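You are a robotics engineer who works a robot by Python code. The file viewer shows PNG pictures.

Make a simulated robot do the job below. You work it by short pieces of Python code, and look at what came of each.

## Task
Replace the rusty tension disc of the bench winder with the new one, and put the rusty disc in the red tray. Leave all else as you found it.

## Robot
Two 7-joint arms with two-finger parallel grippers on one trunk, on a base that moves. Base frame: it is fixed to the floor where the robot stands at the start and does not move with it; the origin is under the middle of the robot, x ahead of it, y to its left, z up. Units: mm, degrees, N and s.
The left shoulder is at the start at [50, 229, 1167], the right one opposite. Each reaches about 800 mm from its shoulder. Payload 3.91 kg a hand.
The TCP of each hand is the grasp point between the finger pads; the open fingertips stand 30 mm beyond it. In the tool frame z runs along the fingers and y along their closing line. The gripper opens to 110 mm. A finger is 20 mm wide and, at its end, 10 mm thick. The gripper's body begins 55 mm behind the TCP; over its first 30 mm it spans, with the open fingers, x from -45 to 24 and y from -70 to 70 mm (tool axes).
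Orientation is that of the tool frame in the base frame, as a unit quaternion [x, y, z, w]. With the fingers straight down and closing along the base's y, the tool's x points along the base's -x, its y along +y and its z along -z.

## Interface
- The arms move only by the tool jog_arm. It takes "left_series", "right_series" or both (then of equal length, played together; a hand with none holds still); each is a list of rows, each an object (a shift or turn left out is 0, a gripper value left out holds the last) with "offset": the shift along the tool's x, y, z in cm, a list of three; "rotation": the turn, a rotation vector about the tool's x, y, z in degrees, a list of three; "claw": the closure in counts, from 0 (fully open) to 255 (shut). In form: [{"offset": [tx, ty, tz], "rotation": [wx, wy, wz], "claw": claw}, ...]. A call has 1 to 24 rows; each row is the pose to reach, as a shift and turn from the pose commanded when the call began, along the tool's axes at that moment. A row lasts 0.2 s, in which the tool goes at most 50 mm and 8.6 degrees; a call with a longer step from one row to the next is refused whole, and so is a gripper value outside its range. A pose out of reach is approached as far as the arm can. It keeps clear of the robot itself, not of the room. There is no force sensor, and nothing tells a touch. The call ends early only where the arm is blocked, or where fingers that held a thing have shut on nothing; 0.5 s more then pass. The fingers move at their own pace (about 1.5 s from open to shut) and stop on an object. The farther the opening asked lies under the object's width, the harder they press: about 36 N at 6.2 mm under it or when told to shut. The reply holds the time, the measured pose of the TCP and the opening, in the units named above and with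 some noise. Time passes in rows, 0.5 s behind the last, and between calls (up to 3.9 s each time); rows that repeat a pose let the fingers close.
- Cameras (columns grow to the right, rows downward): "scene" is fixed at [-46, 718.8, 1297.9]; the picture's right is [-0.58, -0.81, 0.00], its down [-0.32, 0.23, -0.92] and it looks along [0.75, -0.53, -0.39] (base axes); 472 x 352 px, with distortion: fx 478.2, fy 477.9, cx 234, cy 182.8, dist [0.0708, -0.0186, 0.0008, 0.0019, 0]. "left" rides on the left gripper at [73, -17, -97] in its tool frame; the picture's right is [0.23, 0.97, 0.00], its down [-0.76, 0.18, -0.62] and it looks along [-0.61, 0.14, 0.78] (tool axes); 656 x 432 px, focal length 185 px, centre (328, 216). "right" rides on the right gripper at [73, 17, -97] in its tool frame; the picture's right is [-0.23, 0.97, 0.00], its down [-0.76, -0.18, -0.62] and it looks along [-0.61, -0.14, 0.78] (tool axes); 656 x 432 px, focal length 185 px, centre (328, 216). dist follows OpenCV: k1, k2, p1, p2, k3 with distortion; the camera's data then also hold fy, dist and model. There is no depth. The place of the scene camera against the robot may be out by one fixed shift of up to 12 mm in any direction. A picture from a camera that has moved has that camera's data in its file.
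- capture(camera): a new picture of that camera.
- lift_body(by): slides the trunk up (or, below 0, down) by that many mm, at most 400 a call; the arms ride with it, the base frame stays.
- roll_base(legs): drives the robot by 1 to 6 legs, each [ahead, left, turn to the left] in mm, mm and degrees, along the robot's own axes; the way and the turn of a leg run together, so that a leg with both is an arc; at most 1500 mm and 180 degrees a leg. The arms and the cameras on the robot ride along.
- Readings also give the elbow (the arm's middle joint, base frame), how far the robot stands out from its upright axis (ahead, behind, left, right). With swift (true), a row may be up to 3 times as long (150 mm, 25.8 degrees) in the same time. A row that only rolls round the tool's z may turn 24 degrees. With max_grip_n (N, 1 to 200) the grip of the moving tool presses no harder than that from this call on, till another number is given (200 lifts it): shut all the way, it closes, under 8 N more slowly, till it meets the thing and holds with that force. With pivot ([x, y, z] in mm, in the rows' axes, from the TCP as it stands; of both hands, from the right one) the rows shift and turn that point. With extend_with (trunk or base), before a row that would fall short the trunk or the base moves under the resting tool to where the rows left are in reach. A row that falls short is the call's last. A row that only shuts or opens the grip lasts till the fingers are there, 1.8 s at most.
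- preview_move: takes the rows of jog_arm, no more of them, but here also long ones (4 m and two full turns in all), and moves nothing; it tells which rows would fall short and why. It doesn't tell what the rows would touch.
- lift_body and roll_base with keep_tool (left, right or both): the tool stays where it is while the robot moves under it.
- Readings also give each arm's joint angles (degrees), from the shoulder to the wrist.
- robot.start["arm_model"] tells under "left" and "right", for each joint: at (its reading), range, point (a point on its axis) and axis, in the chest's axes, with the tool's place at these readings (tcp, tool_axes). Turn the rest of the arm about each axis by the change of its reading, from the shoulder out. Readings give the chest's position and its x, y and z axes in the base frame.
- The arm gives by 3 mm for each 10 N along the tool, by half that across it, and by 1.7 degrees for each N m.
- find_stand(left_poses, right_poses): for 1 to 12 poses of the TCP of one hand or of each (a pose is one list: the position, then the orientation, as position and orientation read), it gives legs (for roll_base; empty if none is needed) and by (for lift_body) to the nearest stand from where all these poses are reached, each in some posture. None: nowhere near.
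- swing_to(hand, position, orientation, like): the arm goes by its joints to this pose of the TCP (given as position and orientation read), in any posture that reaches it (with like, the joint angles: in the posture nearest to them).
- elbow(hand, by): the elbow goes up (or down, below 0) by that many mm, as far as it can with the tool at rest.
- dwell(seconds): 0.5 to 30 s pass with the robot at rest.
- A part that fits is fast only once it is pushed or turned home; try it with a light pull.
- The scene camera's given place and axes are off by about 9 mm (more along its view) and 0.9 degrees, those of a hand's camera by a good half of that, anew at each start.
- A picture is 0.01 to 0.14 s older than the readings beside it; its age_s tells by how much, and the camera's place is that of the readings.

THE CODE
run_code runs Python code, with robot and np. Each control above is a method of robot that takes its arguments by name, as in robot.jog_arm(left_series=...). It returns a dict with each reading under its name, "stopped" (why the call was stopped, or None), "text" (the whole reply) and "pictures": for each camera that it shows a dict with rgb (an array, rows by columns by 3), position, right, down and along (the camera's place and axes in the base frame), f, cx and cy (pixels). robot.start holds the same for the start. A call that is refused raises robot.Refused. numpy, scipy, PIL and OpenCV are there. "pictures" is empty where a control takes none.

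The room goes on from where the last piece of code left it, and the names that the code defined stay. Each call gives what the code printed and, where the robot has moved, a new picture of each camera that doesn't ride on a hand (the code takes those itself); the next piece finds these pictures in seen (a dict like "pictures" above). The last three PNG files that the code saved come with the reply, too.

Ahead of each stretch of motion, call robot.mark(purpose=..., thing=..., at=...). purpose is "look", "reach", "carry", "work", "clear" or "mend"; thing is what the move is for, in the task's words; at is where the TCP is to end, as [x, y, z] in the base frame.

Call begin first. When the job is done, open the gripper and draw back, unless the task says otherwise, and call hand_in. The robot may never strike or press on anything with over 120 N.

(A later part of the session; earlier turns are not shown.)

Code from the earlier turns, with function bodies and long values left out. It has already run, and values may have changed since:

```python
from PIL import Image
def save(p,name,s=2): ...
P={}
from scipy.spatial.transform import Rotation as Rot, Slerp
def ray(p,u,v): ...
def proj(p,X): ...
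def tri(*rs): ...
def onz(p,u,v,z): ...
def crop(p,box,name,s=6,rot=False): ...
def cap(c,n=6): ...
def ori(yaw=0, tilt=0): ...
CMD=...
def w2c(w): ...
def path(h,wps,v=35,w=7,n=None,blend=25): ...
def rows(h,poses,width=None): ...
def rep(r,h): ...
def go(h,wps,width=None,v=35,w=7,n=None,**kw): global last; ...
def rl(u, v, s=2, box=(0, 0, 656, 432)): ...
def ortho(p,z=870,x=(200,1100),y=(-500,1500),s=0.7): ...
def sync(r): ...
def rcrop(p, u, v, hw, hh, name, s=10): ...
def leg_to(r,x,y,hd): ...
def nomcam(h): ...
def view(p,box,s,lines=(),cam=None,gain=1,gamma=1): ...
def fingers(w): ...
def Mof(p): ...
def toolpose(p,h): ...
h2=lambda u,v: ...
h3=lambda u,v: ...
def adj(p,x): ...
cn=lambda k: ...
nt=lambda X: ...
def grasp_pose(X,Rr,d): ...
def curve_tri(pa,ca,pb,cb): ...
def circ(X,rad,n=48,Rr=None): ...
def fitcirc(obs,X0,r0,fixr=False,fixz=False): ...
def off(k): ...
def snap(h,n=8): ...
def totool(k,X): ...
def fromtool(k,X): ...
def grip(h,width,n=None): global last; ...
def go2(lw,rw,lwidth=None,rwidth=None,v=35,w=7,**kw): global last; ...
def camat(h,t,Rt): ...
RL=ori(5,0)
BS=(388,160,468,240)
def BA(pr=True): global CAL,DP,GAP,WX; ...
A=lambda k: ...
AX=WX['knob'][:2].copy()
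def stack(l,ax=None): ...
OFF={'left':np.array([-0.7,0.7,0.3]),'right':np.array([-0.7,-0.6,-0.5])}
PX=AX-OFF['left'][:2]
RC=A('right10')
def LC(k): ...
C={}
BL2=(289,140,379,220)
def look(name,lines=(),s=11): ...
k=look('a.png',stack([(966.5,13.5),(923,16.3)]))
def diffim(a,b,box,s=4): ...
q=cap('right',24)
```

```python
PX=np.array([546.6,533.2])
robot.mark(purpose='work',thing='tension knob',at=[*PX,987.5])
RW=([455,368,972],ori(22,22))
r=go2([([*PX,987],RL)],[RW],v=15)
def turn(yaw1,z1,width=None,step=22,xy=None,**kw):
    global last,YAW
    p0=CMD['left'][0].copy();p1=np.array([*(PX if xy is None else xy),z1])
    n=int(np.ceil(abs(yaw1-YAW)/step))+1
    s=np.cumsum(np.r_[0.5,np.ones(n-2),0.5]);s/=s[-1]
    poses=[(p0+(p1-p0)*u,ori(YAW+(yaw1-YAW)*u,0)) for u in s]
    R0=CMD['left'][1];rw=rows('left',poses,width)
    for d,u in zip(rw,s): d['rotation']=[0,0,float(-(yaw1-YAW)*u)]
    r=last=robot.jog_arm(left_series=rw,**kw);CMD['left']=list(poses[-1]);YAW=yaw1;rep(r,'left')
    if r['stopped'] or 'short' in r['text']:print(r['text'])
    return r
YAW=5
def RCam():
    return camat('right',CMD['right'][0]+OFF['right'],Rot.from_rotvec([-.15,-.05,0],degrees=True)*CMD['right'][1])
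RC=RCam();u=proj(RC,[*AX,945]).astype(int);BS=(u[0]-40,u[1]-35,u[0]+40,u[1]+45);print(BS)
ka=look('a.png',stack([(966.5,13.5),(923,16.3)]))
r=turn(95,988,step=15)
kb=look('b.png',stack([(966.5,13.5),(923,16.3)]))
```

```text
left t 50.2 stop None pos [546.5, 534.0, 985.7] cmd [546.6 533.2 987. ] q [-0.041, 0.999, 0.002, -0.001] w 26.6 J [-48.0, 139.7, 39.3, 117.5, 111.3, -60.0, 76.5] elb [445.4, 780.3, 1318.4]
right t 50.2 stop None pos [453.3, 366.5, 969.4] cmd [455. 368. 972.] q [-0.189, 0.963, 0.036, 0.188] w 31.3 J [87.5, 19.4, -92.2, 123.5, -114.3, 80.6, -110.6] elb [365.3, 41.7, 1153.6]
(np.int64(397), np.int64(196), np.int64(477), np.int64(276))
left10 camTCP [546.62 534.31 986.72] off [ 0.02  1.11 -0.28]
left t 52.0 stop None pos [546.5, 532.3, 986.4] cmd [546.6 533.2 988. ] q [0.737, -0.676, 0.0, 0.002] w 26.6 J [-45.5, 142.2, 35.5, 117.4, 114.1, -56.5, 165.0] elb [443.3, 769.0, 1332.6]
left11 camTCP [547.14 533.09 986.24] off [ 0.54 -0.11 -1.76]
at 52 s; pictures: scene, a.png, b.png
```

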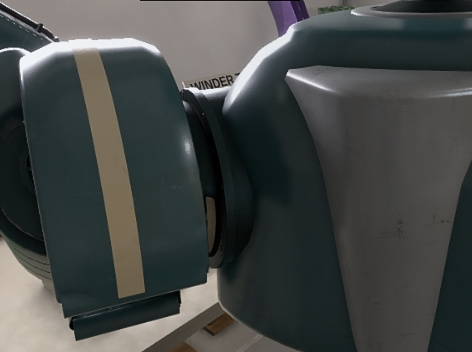

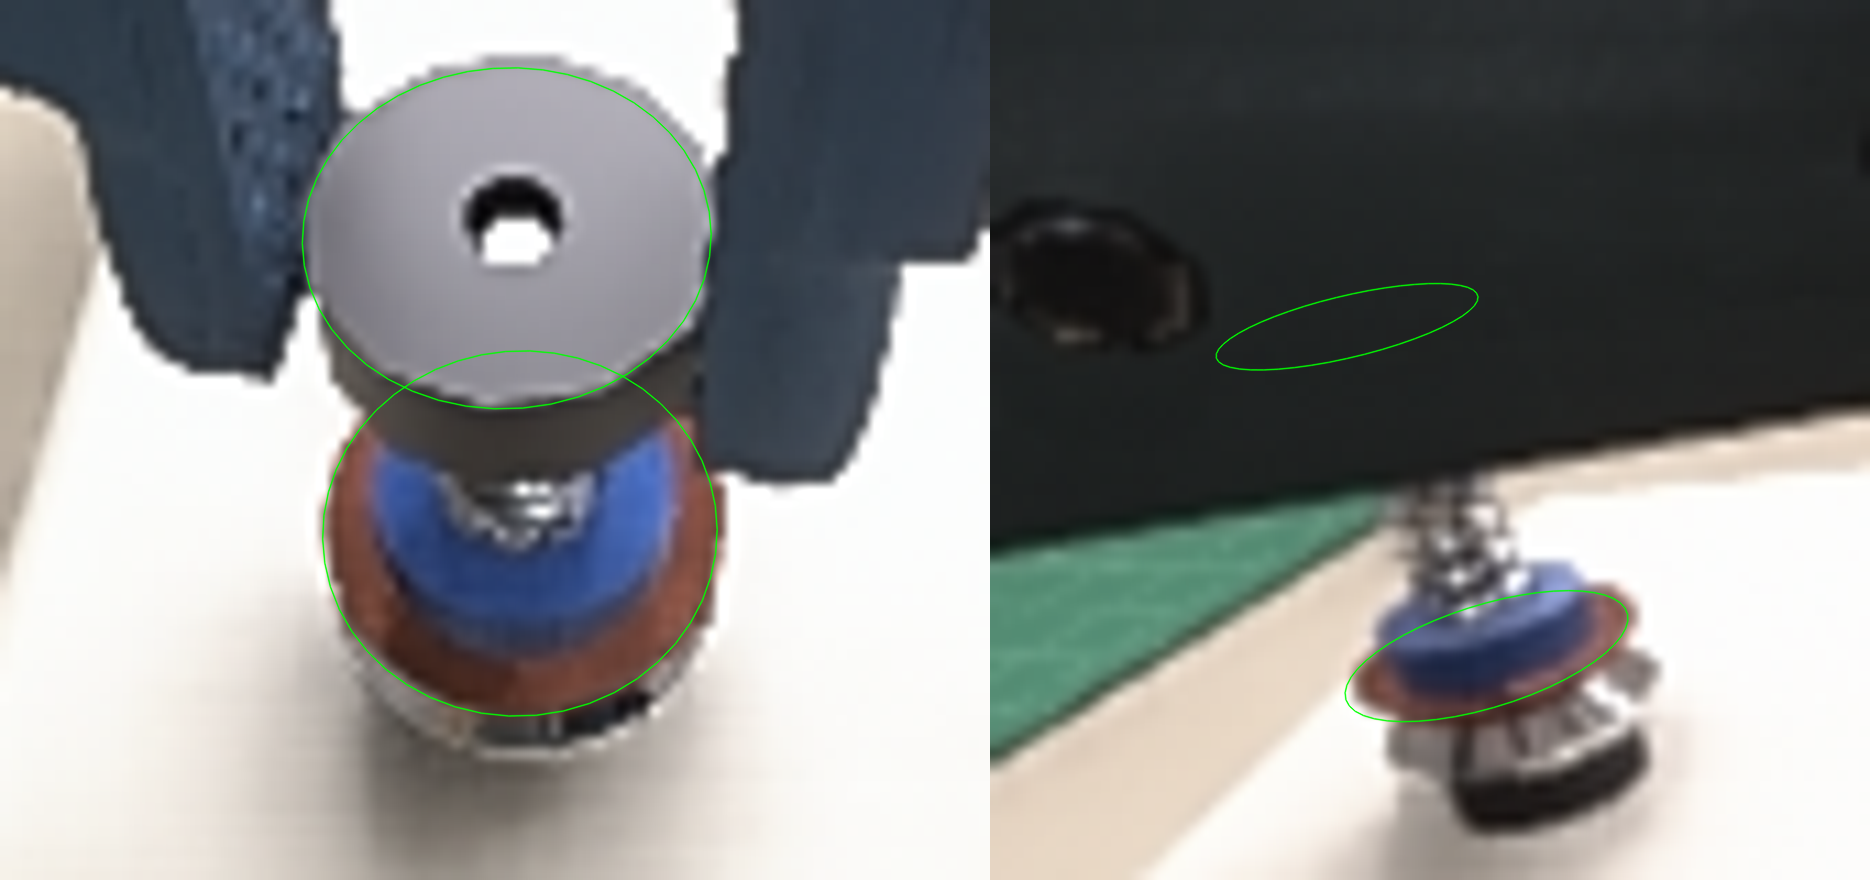

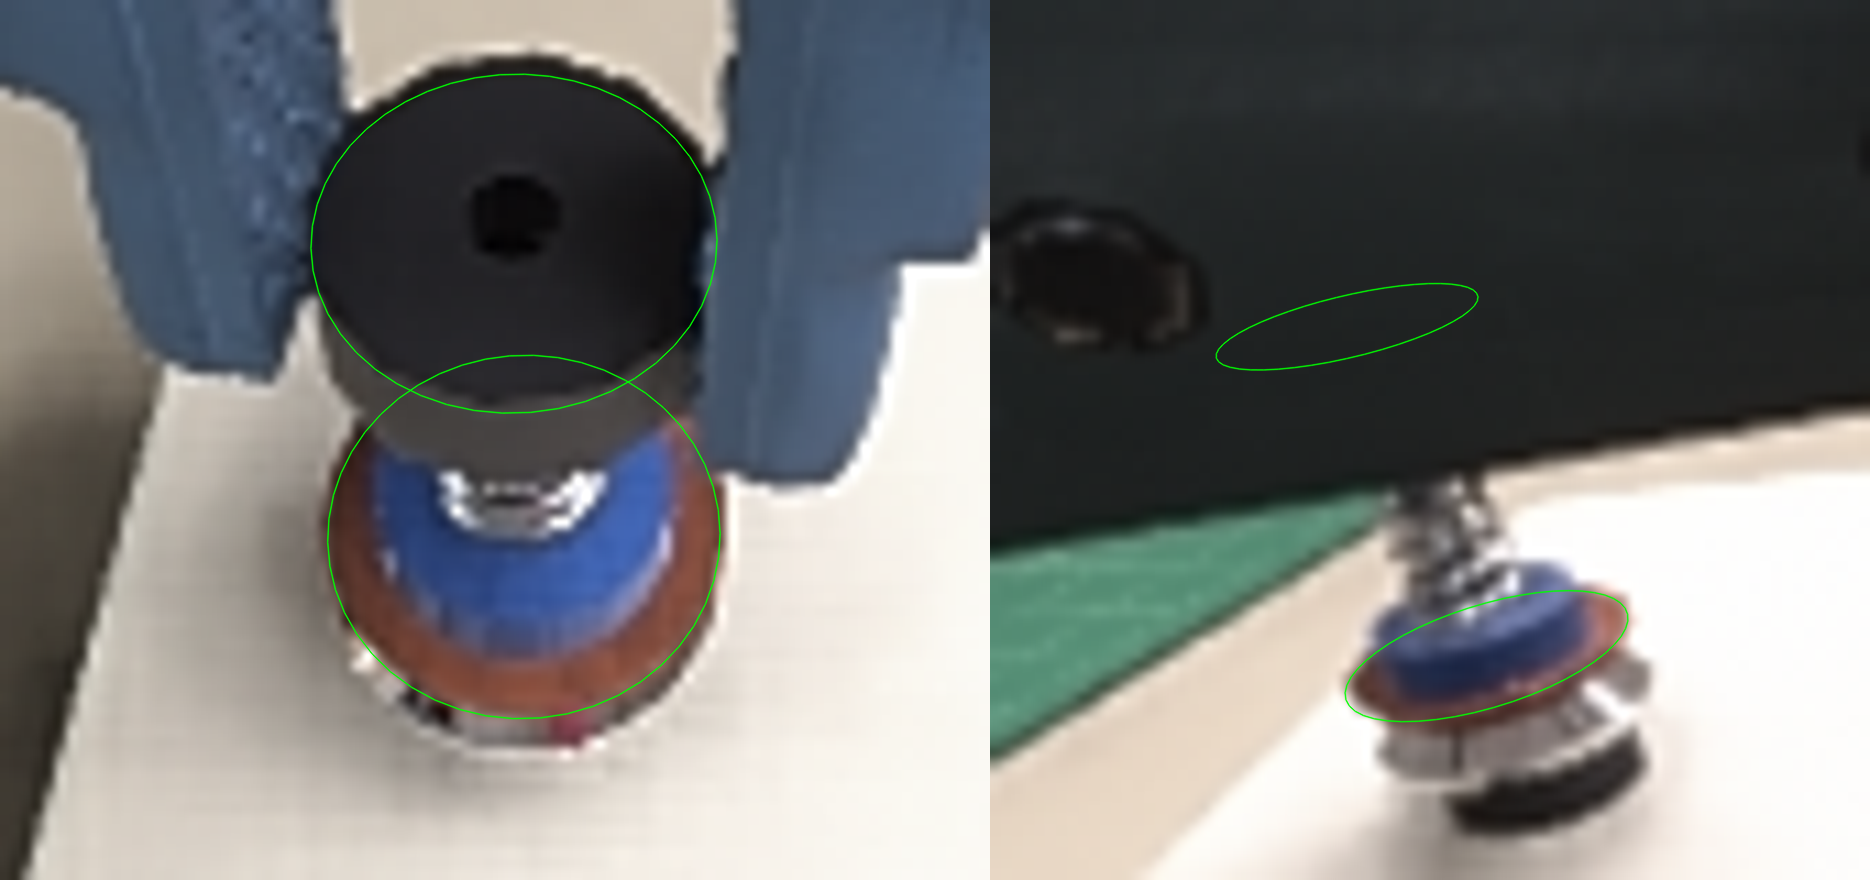

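```python
def turn(yaw1,z1,width=None,step=22,xy=None,rw_=None,**kw):
    global last,YAW
    p0=CMD['left'][0].copy();p1=np.array([*(PX if xy is None else xy),z1])
    n=int(np.ceil(abs(yaw1-YAW)/step))+1
    s=np.cumsum(np.r_[0.5,np.ones(n-2),0.5]);s/=s[-1]
    poses=[(p0+(p1-p0)*u,ori(YAW+(yaw1-YAW)*u,0)) for u in s]
    rw=rows('left',poses,width)
    for d,u in zip(rw,s): d['rotation']=[0,0,float(-(yaw1-YAW)*u)]
    if rw_: pr=path('right',rw_,n=n);kw['right_series']=rows('right',pr)
    r=last=robot.jog_arm(left_series=rw,**kw);CMD['left']=list(poses[-1]);YAW=yaw1;rep(r,'left')
    if rw_:CMD['right']=list(pr[-1])
    if r['stopped'] or 'short' in r['text']:print(r['text'])
    return r
RW=([464,378,1000],ori(24,32))
TURNED=90
robot.mark(purpose='work',thing='tension knob (thumb nut)',at=[*PX,988])
r=grip('left',37)
r=turn(-175,986.3,rw_=[RW],step=23)
RC=RCam();u=proj(RC,[*AX,945]).astype(int);BS=(int(u[0]-40),int(u[1]-35),int(u[0]+40),int(u[1]+45));print(BS)
ka=look('a.png',stack([(966.5,13.5),(923,16.3)]))
crop(P[ka],(0,0,656,432),'b.png',2,True)
```

```text
left t 52.5 stop None pos [545.6, 533.4, 986.7] cmd [546.6 533.2 988. ] q [0.739, -0.674, 0.0, -0.002] w 36.6 J [-45.2, 142.5, 35.4, 117.7, 113.9, -56.6, 165.6] elb [443.0, 767.6, 1337.0]
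left t 55.7 stop None pos [544.9, 532.9, 986.1] cmd [546.6 533.2 986.3] q [0.999, 0.045, 0.0, -0.002] w 36.6 J [-56.3, 133.7, 50.5, 117.6, 104.8, -68.3, -100.0] elb [454.4, 799.8, 1282.3]
(379, 157, 459, 237)
left12 camTCP [545.68 533.78 986.97] off [-0.92  0.58  0.67]
at 56 s; pictures: scene, a.png, b.png
```

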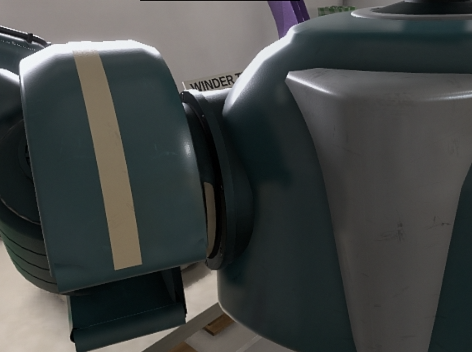

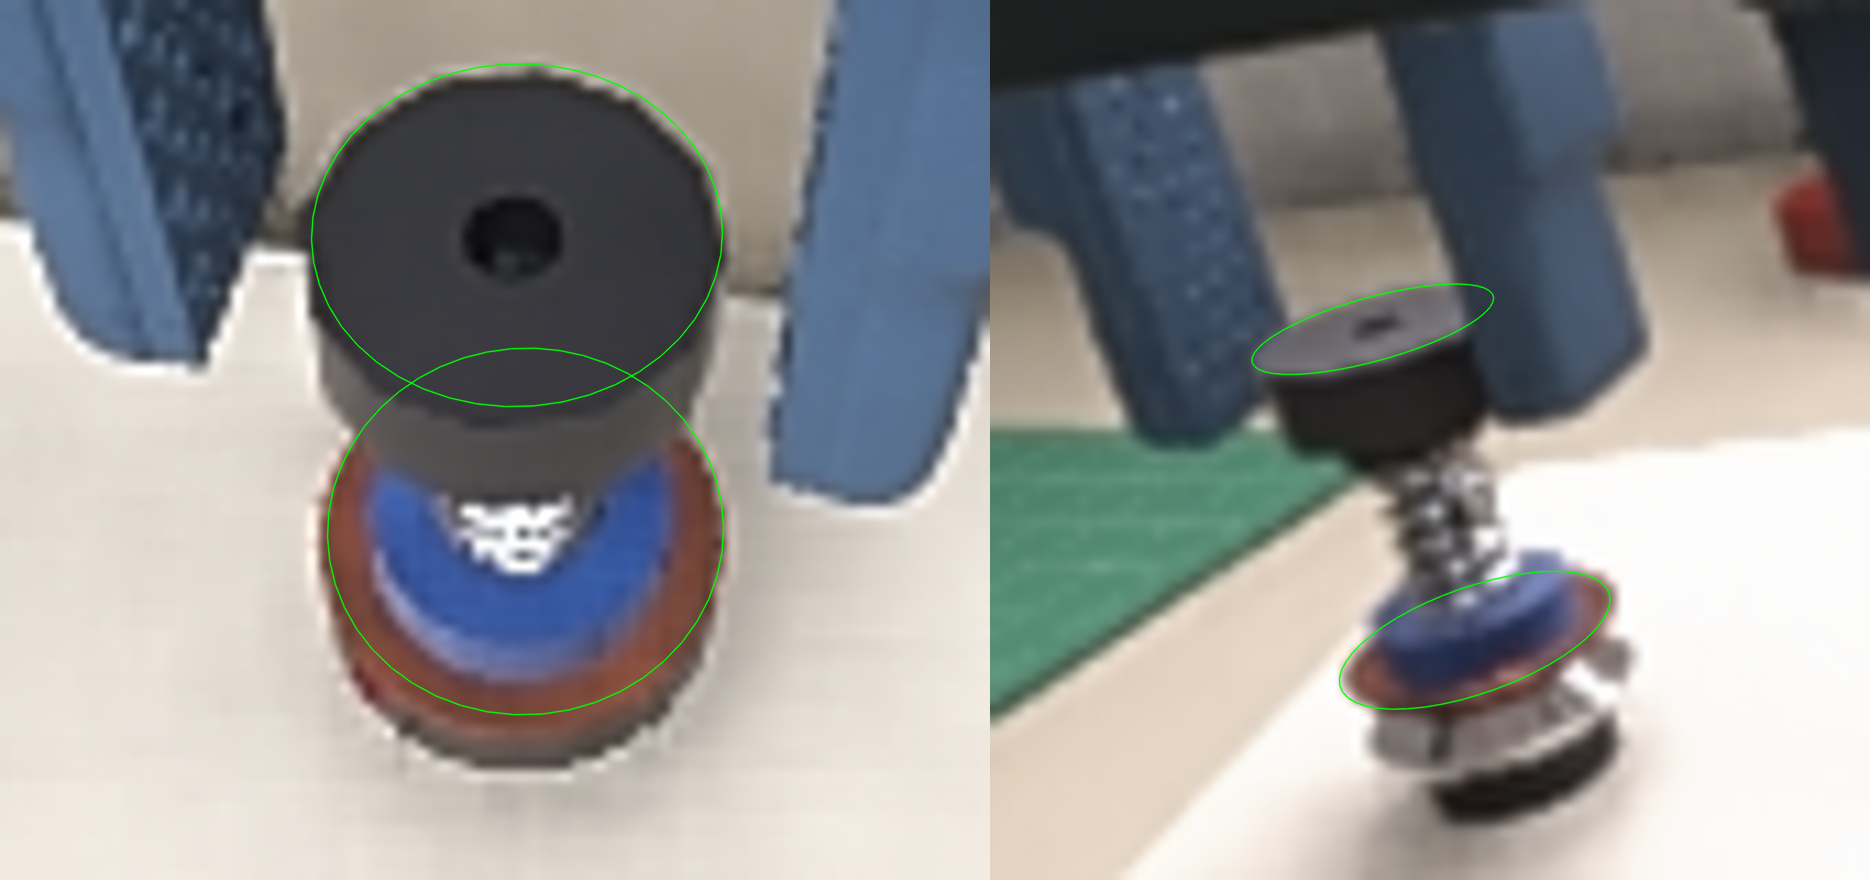

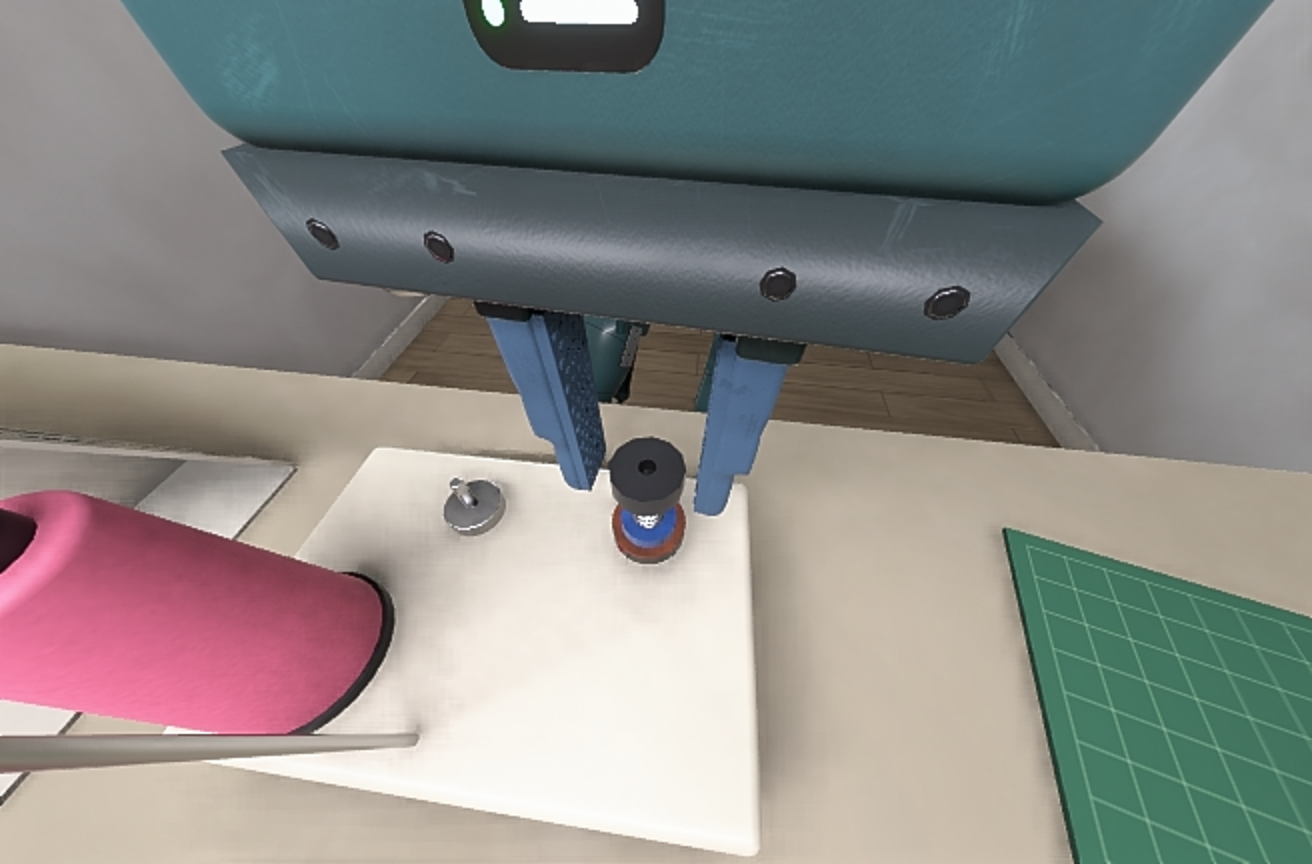

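```python
PX=np.array([547.1,533.3])
r=grip('left',0,25)
ka=look('a.png',stack([(966.5,13.5),(923,16.3)]))
r=turn(95,989);TURNED+=270
kb=look('b.png',stack([(966.5,13.5),(923,16.3)]))
```

```text
left t 56.9 stop None pos [544.9, 533.2, 986.0] cmd [546.6 533.2 986.3] q [0.999, 0.042, 0.0, -0.002] w 26.7 J [-56.3, 133.7, 50.5, 117.6, 104.8, -68.4, -100.1] elb [454.4, 799.8, 1282.3]
left13 camTCP [546.32 533.99 986.87] off [-0.28  0.79  0.57]
left t 60.1 stop None pos [545.8, 535.1, 987.5] cmd [547.1 533.3 989. ] q [0.738, -0.675, -0.002, 0.0] w 26.7 J [-46.1, 141.4, 36.6, 117.5, 113.3, -58.0, 165.6] elb [443.0, 773.4, 1330.9]
left14 camTCP [546.32 534.59 987.25] off [-0.78  1.29 -1.75]
at 60 s; pictures: scene, a.png, b.png
```

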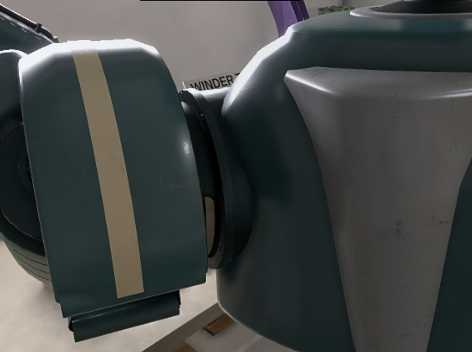

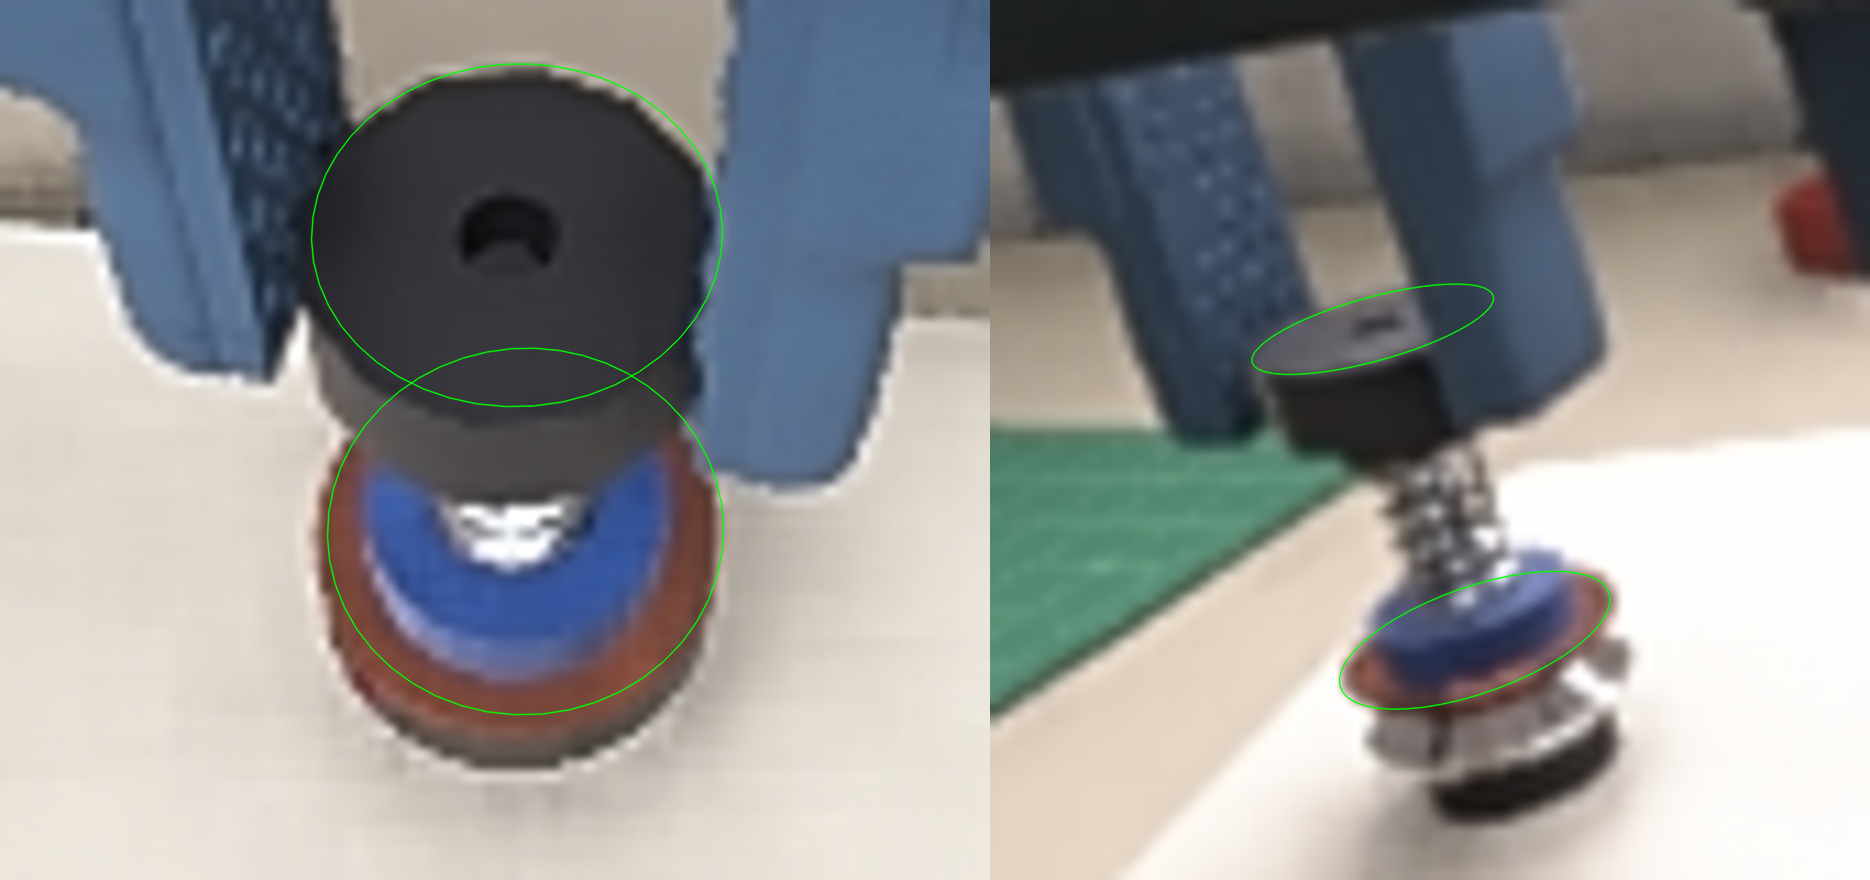

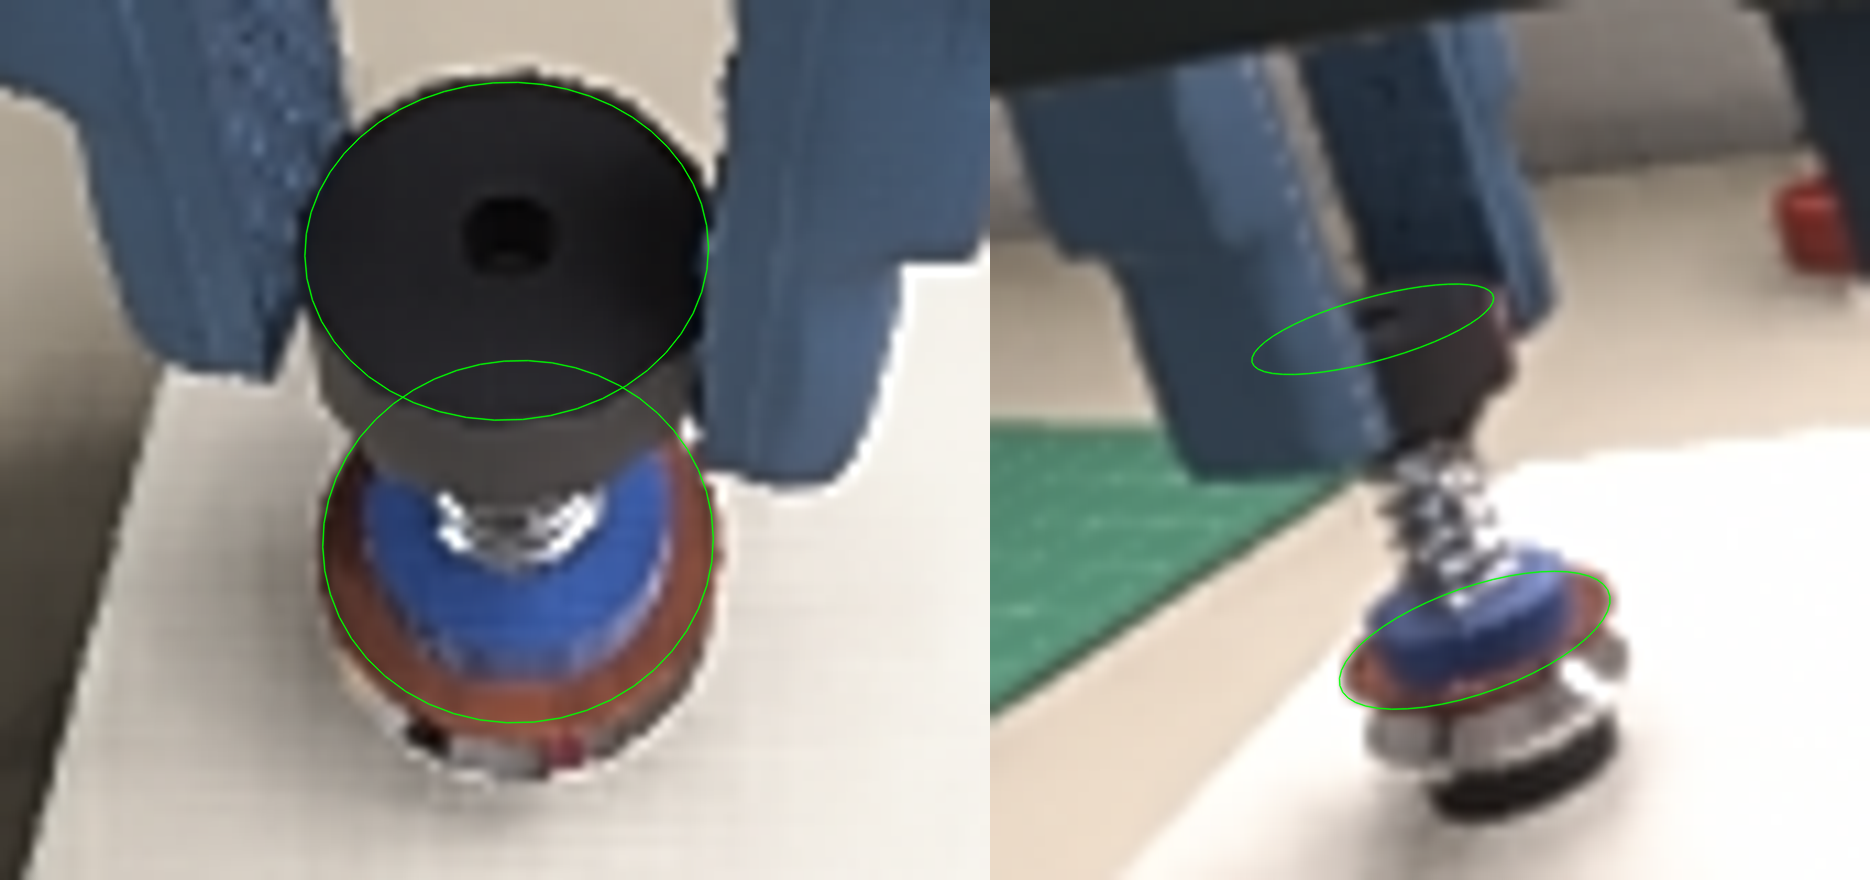

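```python
HIST=[]
def rshot():
    q=dict(RC);q['rgb']=cap('right',6)['rgb'];return q
def zmeas(r):
    p=robot.capture(camera='left')['pictures']['left'];return (r['left_position'][2]+toolpose(p,'left')[0][2]-0.8)/2
def unscrew():
    global TURNED
    z=986+TURNED/360*PITCH
    grip('left',36);r=turn(-175,z,step=23);q=rshot();HIST.append((TURNED,q))
    r=grip('left',0,25);z0=zmeas(r)
    r=turn(95,z+0.75*PITCH+3.2,step=23);TURNED+=270;z1=zmeas(r)
    print('TURNED',TURNED,'z0',round(z0,2),'z1',round(z1,2),'lag',round(CMD['left'][0][2]-z1,2))
    return CMD['left'][0][2]-z1<1.7 or r['stopped']
PITCH=1.0
robot.mark(purpose='work',thing='thumb nut',at=[*PX,992])
for i in range(2):
    if unscrew():break
ln=stack([(966.5,13.5),(923,16.3)])
Image.fromarray(np.hstack([view(q,BS,8,ln) for q in [C['rleft12']]+[h[1] for h in HIST]])).save('a.png')
look('b.png',ln)
```

```text
left t 61.0 stop None pos [544.6, 533.4, 989.5] cmd [547.1 533.3 989. ] q [0.738, -0.674, -0.002, 0.0] w 35.9 J [-46.3, 140.9, 37.8, 117.4, 113.1, -59.1, 166.0] elb [442.9, 772.1, 1328.3]
left t 63.9 stop None pos [546.8, 532.8, 986.0] cmd [547.1 533.3 987. ] q [0.999, 0.044, 0.0, -0.002] w 35.9 J [-56.6, 133.6, 50.9, 117.4, 104.7, -68.6, -100.2] elb [452.1, 799.7, 1280.8]
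left t 65.1 stop None pos [547.1, 534.5, 985.3] cmd [547.1 533.3 987. ] q [0.999, 0.043, 0.0, -0.002] w 26.9 J [-56.5, 133.6, 50.9, 117.4, 104.8, -68.7, -100.2] elb [453.5, 800.1, 1279.4]
left t 68.1 stop None pos [546.8, 534.4, 987.5] cmd [547.1 533.3 991. ] q [0.738, -0.675, -0.001, 0.001] w 26.9 J [-45.0, 142.4, 35.4, 117.5, 114.5, -57.0, 165.0] elb [441.7, 767.2, 1336.5]
TURNED 630 z0 985.92 z1 987.7 lag 3.25
left t 68.8 stop None pos [545.9, 532.8, 991.8] cmd [547.1 533.3 991. ] q [0.738, -0.675, -0.001, 0.0] w 35.6 J [-44.7, 142.4, 35.7, 117.4, 114.9, -57.3, 165.0] elb [440.2, 768.0, 1336.8]
left t 71.8 stop None pos [547.2, 532.5, 987.5] cmd [547.1 533.3 987.8] q [0.999, 0.042, 0.002, -0.003] w 35.6 J [-55.9, 133.8, 50.5, 117.6, 105.0, -68.4, -100.3] elb [453.5, 800.4, 1284.7]
left t 73.0 stop None pos [546.4, 533.7, 988.0] cmd [547.1 533.3 987.8] q [0.999, 0.046, -0.001, 0.0] w 26.7 J [-55.9, 133.6, 50.4, 117.4, 105.3, -68.5, -100.3] elb [450.9, 799.1, 1283.1]
left t 76.0 stop None pos [546.9, 533.4, 988.3] cmd [547.1 533.3 991.7] q [0.738, -0.674, -0.001, -0.001] w 26.7 J [-46.1, 141.0, 37.3, 117.5, 113.1, -58.7, 165.9] elb [441.2, 775.8, 1327.8]
TURNED 900 z0 988.02 z1 988.75 lag 2.95
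left15 camTCP [548.02 536.28 989.99] off [ 0.92  2.98 -1.71]
at 76 s; pictures: scene, a.png, b.png
```

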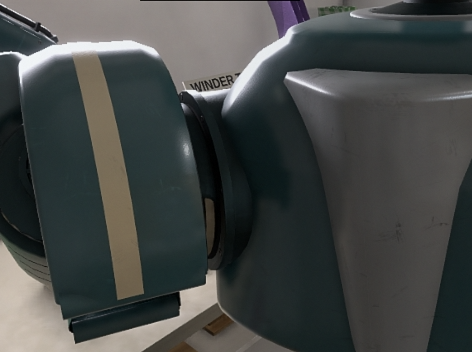

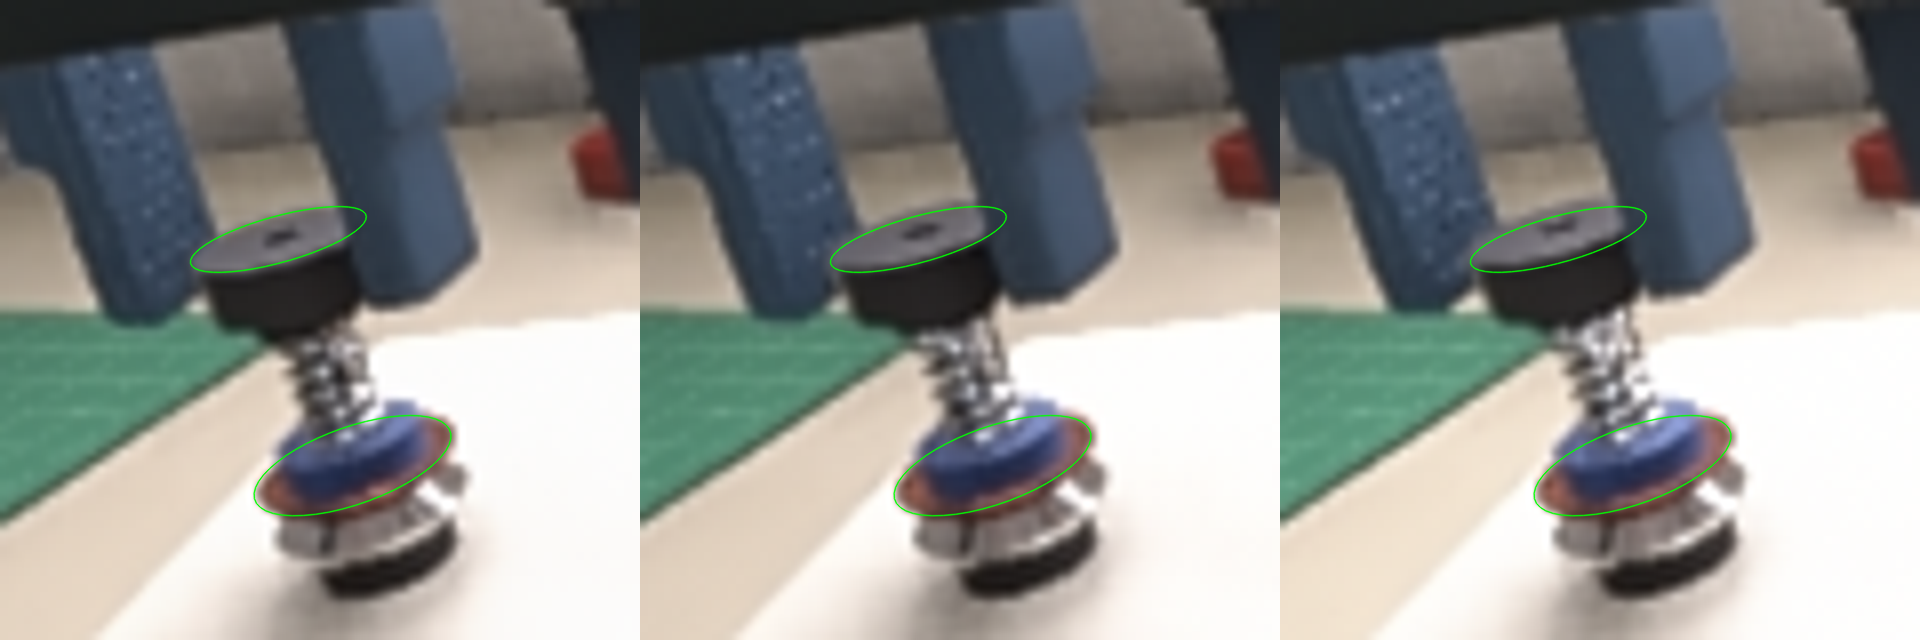

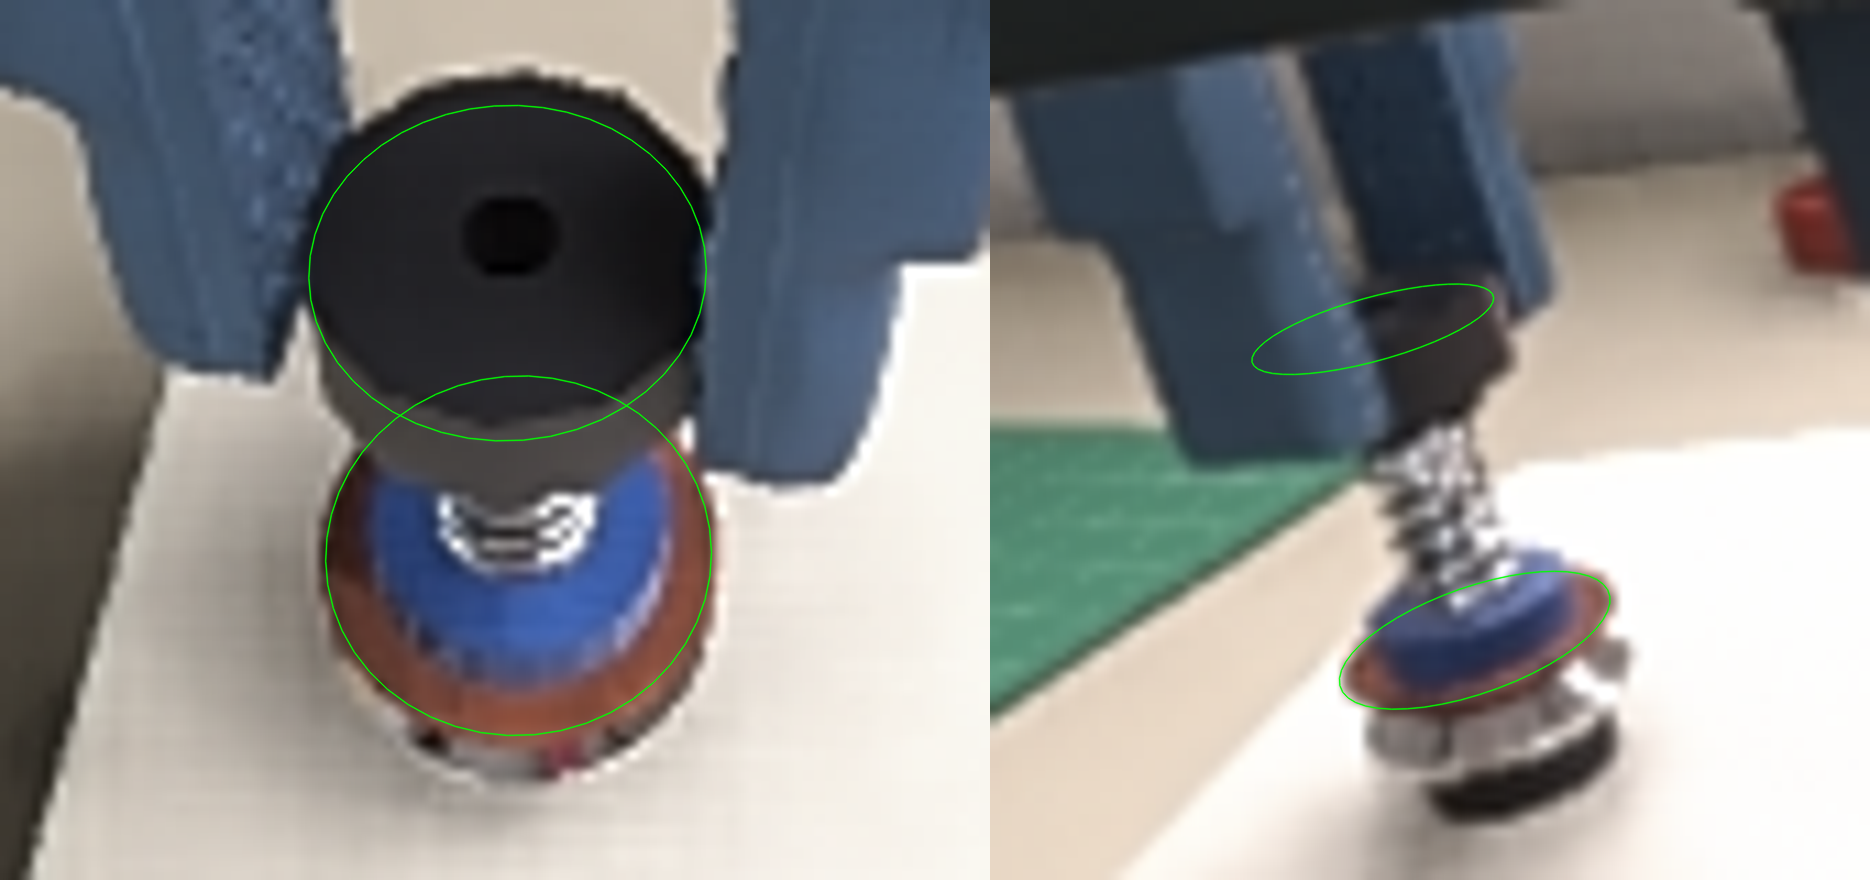

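```python
_rep=rep
def rep(r,h):
    if VERB or r['stopped']: _rep(r,h)
VERB=False
for i in range(4):
    if unscrew():break
VERB=True
Image.fromarray(np.hstack([view(h[1],BS,6,ln) for h in HIST[-4:]])).save('a.png')
look('b.png',ln)
```

```text
TURNED 1170 z0 988.63 z1 989.82 lag 2.63
TURNED 1440 z0 988.71 z1 989.84 lag 3.36
TURNED 1710 z0 989.0 z1 995.27 lag -1.32
left16 camTCP [547.58 534.02 995.94] off [0.48 0.72 1.99]
at 100 s; pictures: scene, a.png, b.png
```

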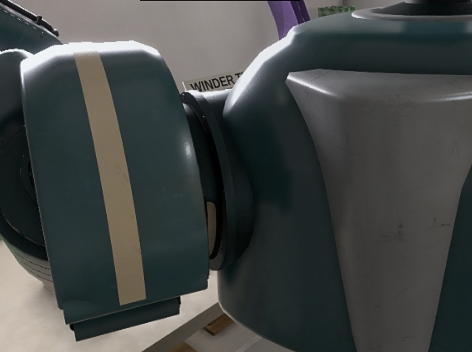

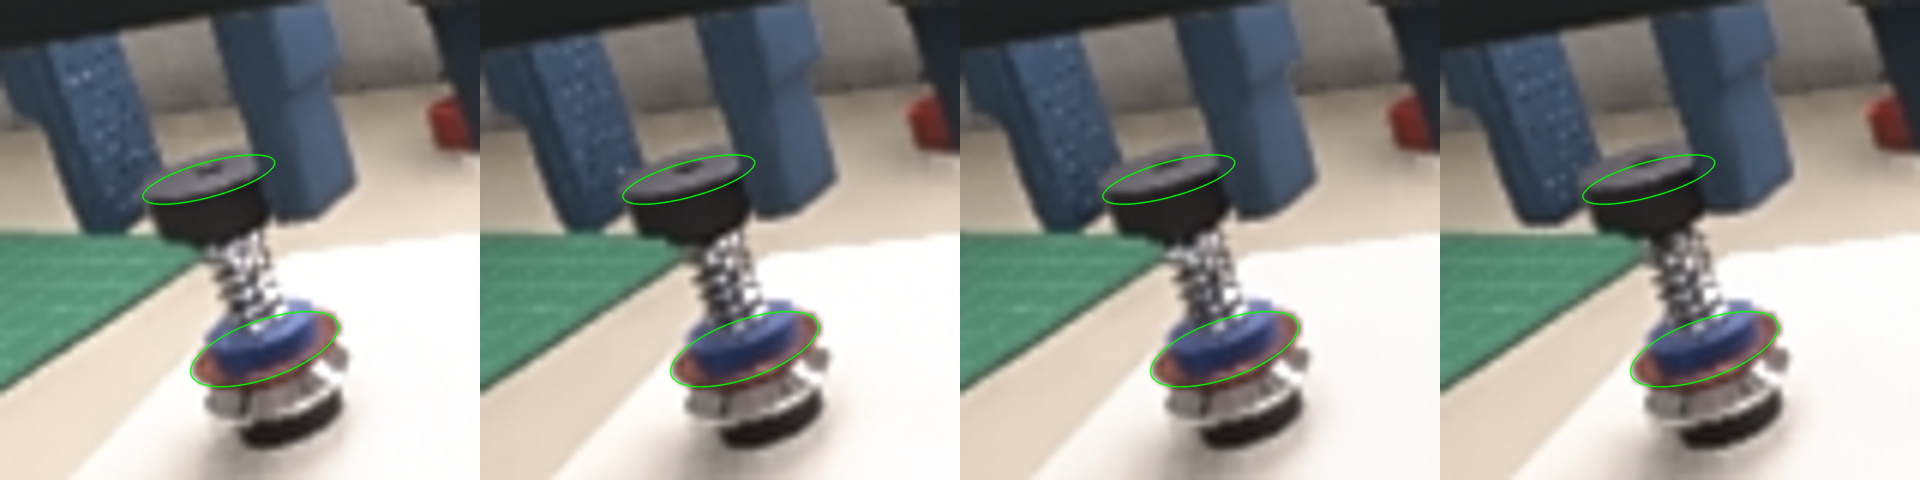

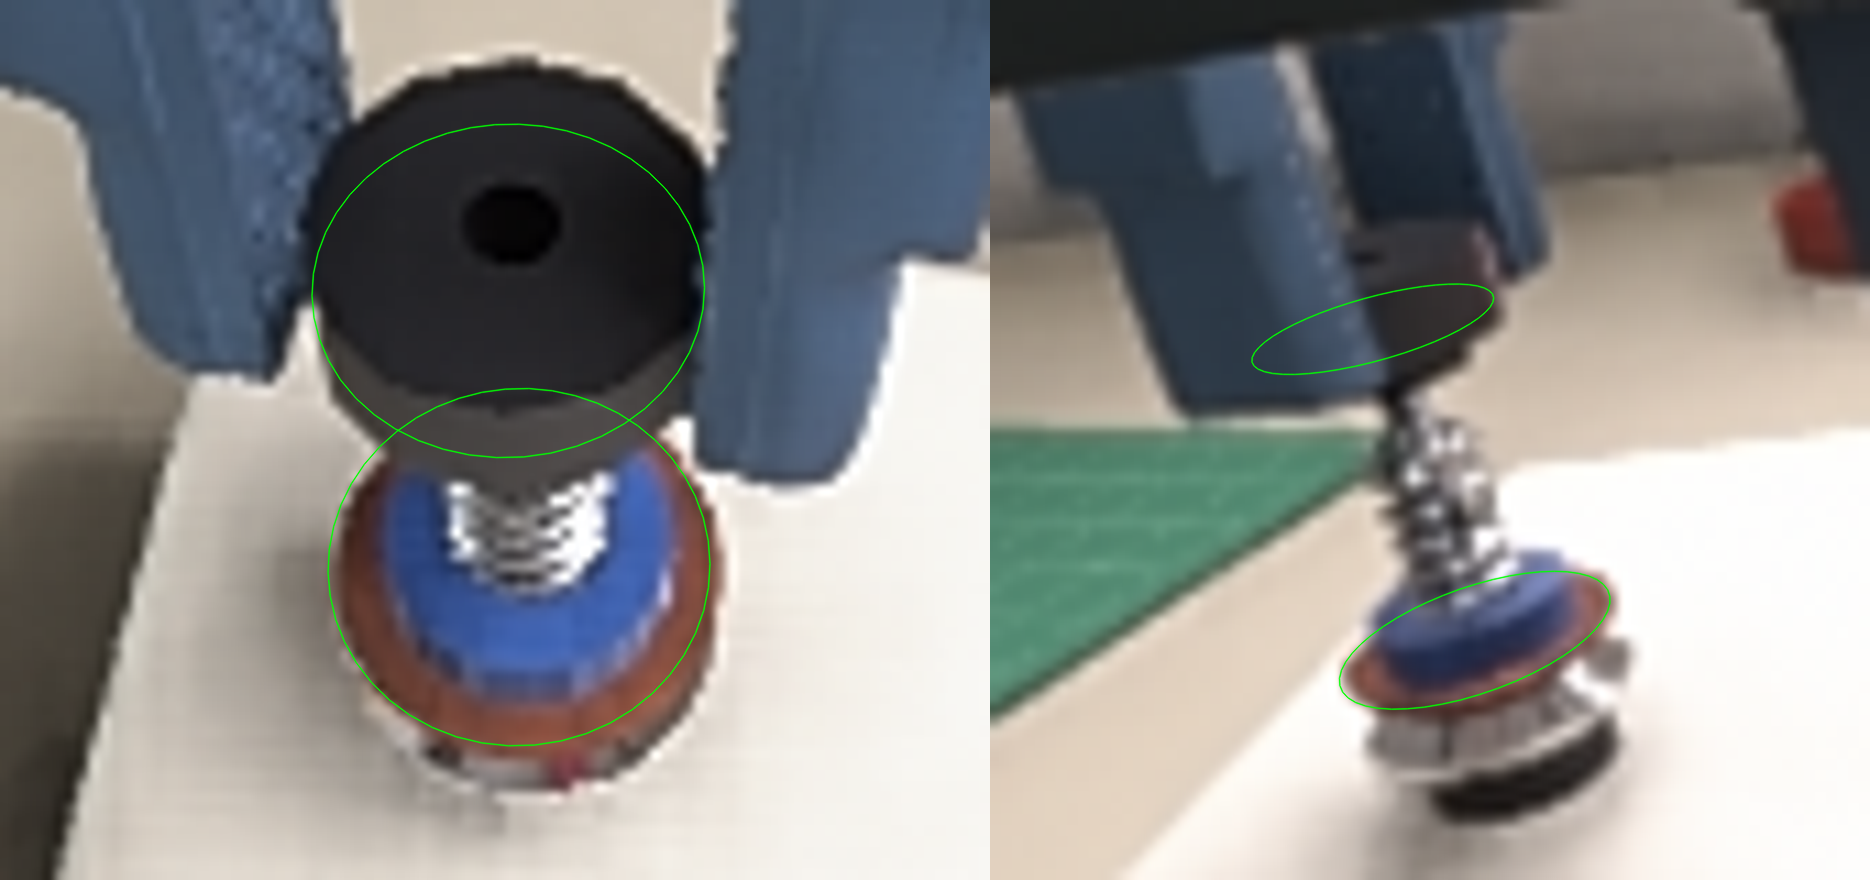

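```python
robot.mark(purpose='carry',thing='thumb nut',at=[570,785,889])
r=go('left',[([*PX,1014],None)],v=7)
ka=look('a.png',stack([(1014.5-19,13.5),(1014.5-29,13.5),(1014.5-33,9),(963,3),(952,6.5),(929.5,12),(923,16.3)]))
```

```text
left t 101.4 stop None pos [546.4, 532.8, 1013.8] cmd [ 547.1  533.3 1014. ] q [0.737, -0.676, -0.001, 0.002] w 26.5 J [-41.8, 141.7, 36.7, 117.0, 118.0, -60.4, 163.0] elb [433.7, 775.1, 1345.0]
left17 camTCP [ 546.53  533.59 1014.13] off [-0.57  0.29  0.13]
at 101 s; pictures: scene, a.png
```

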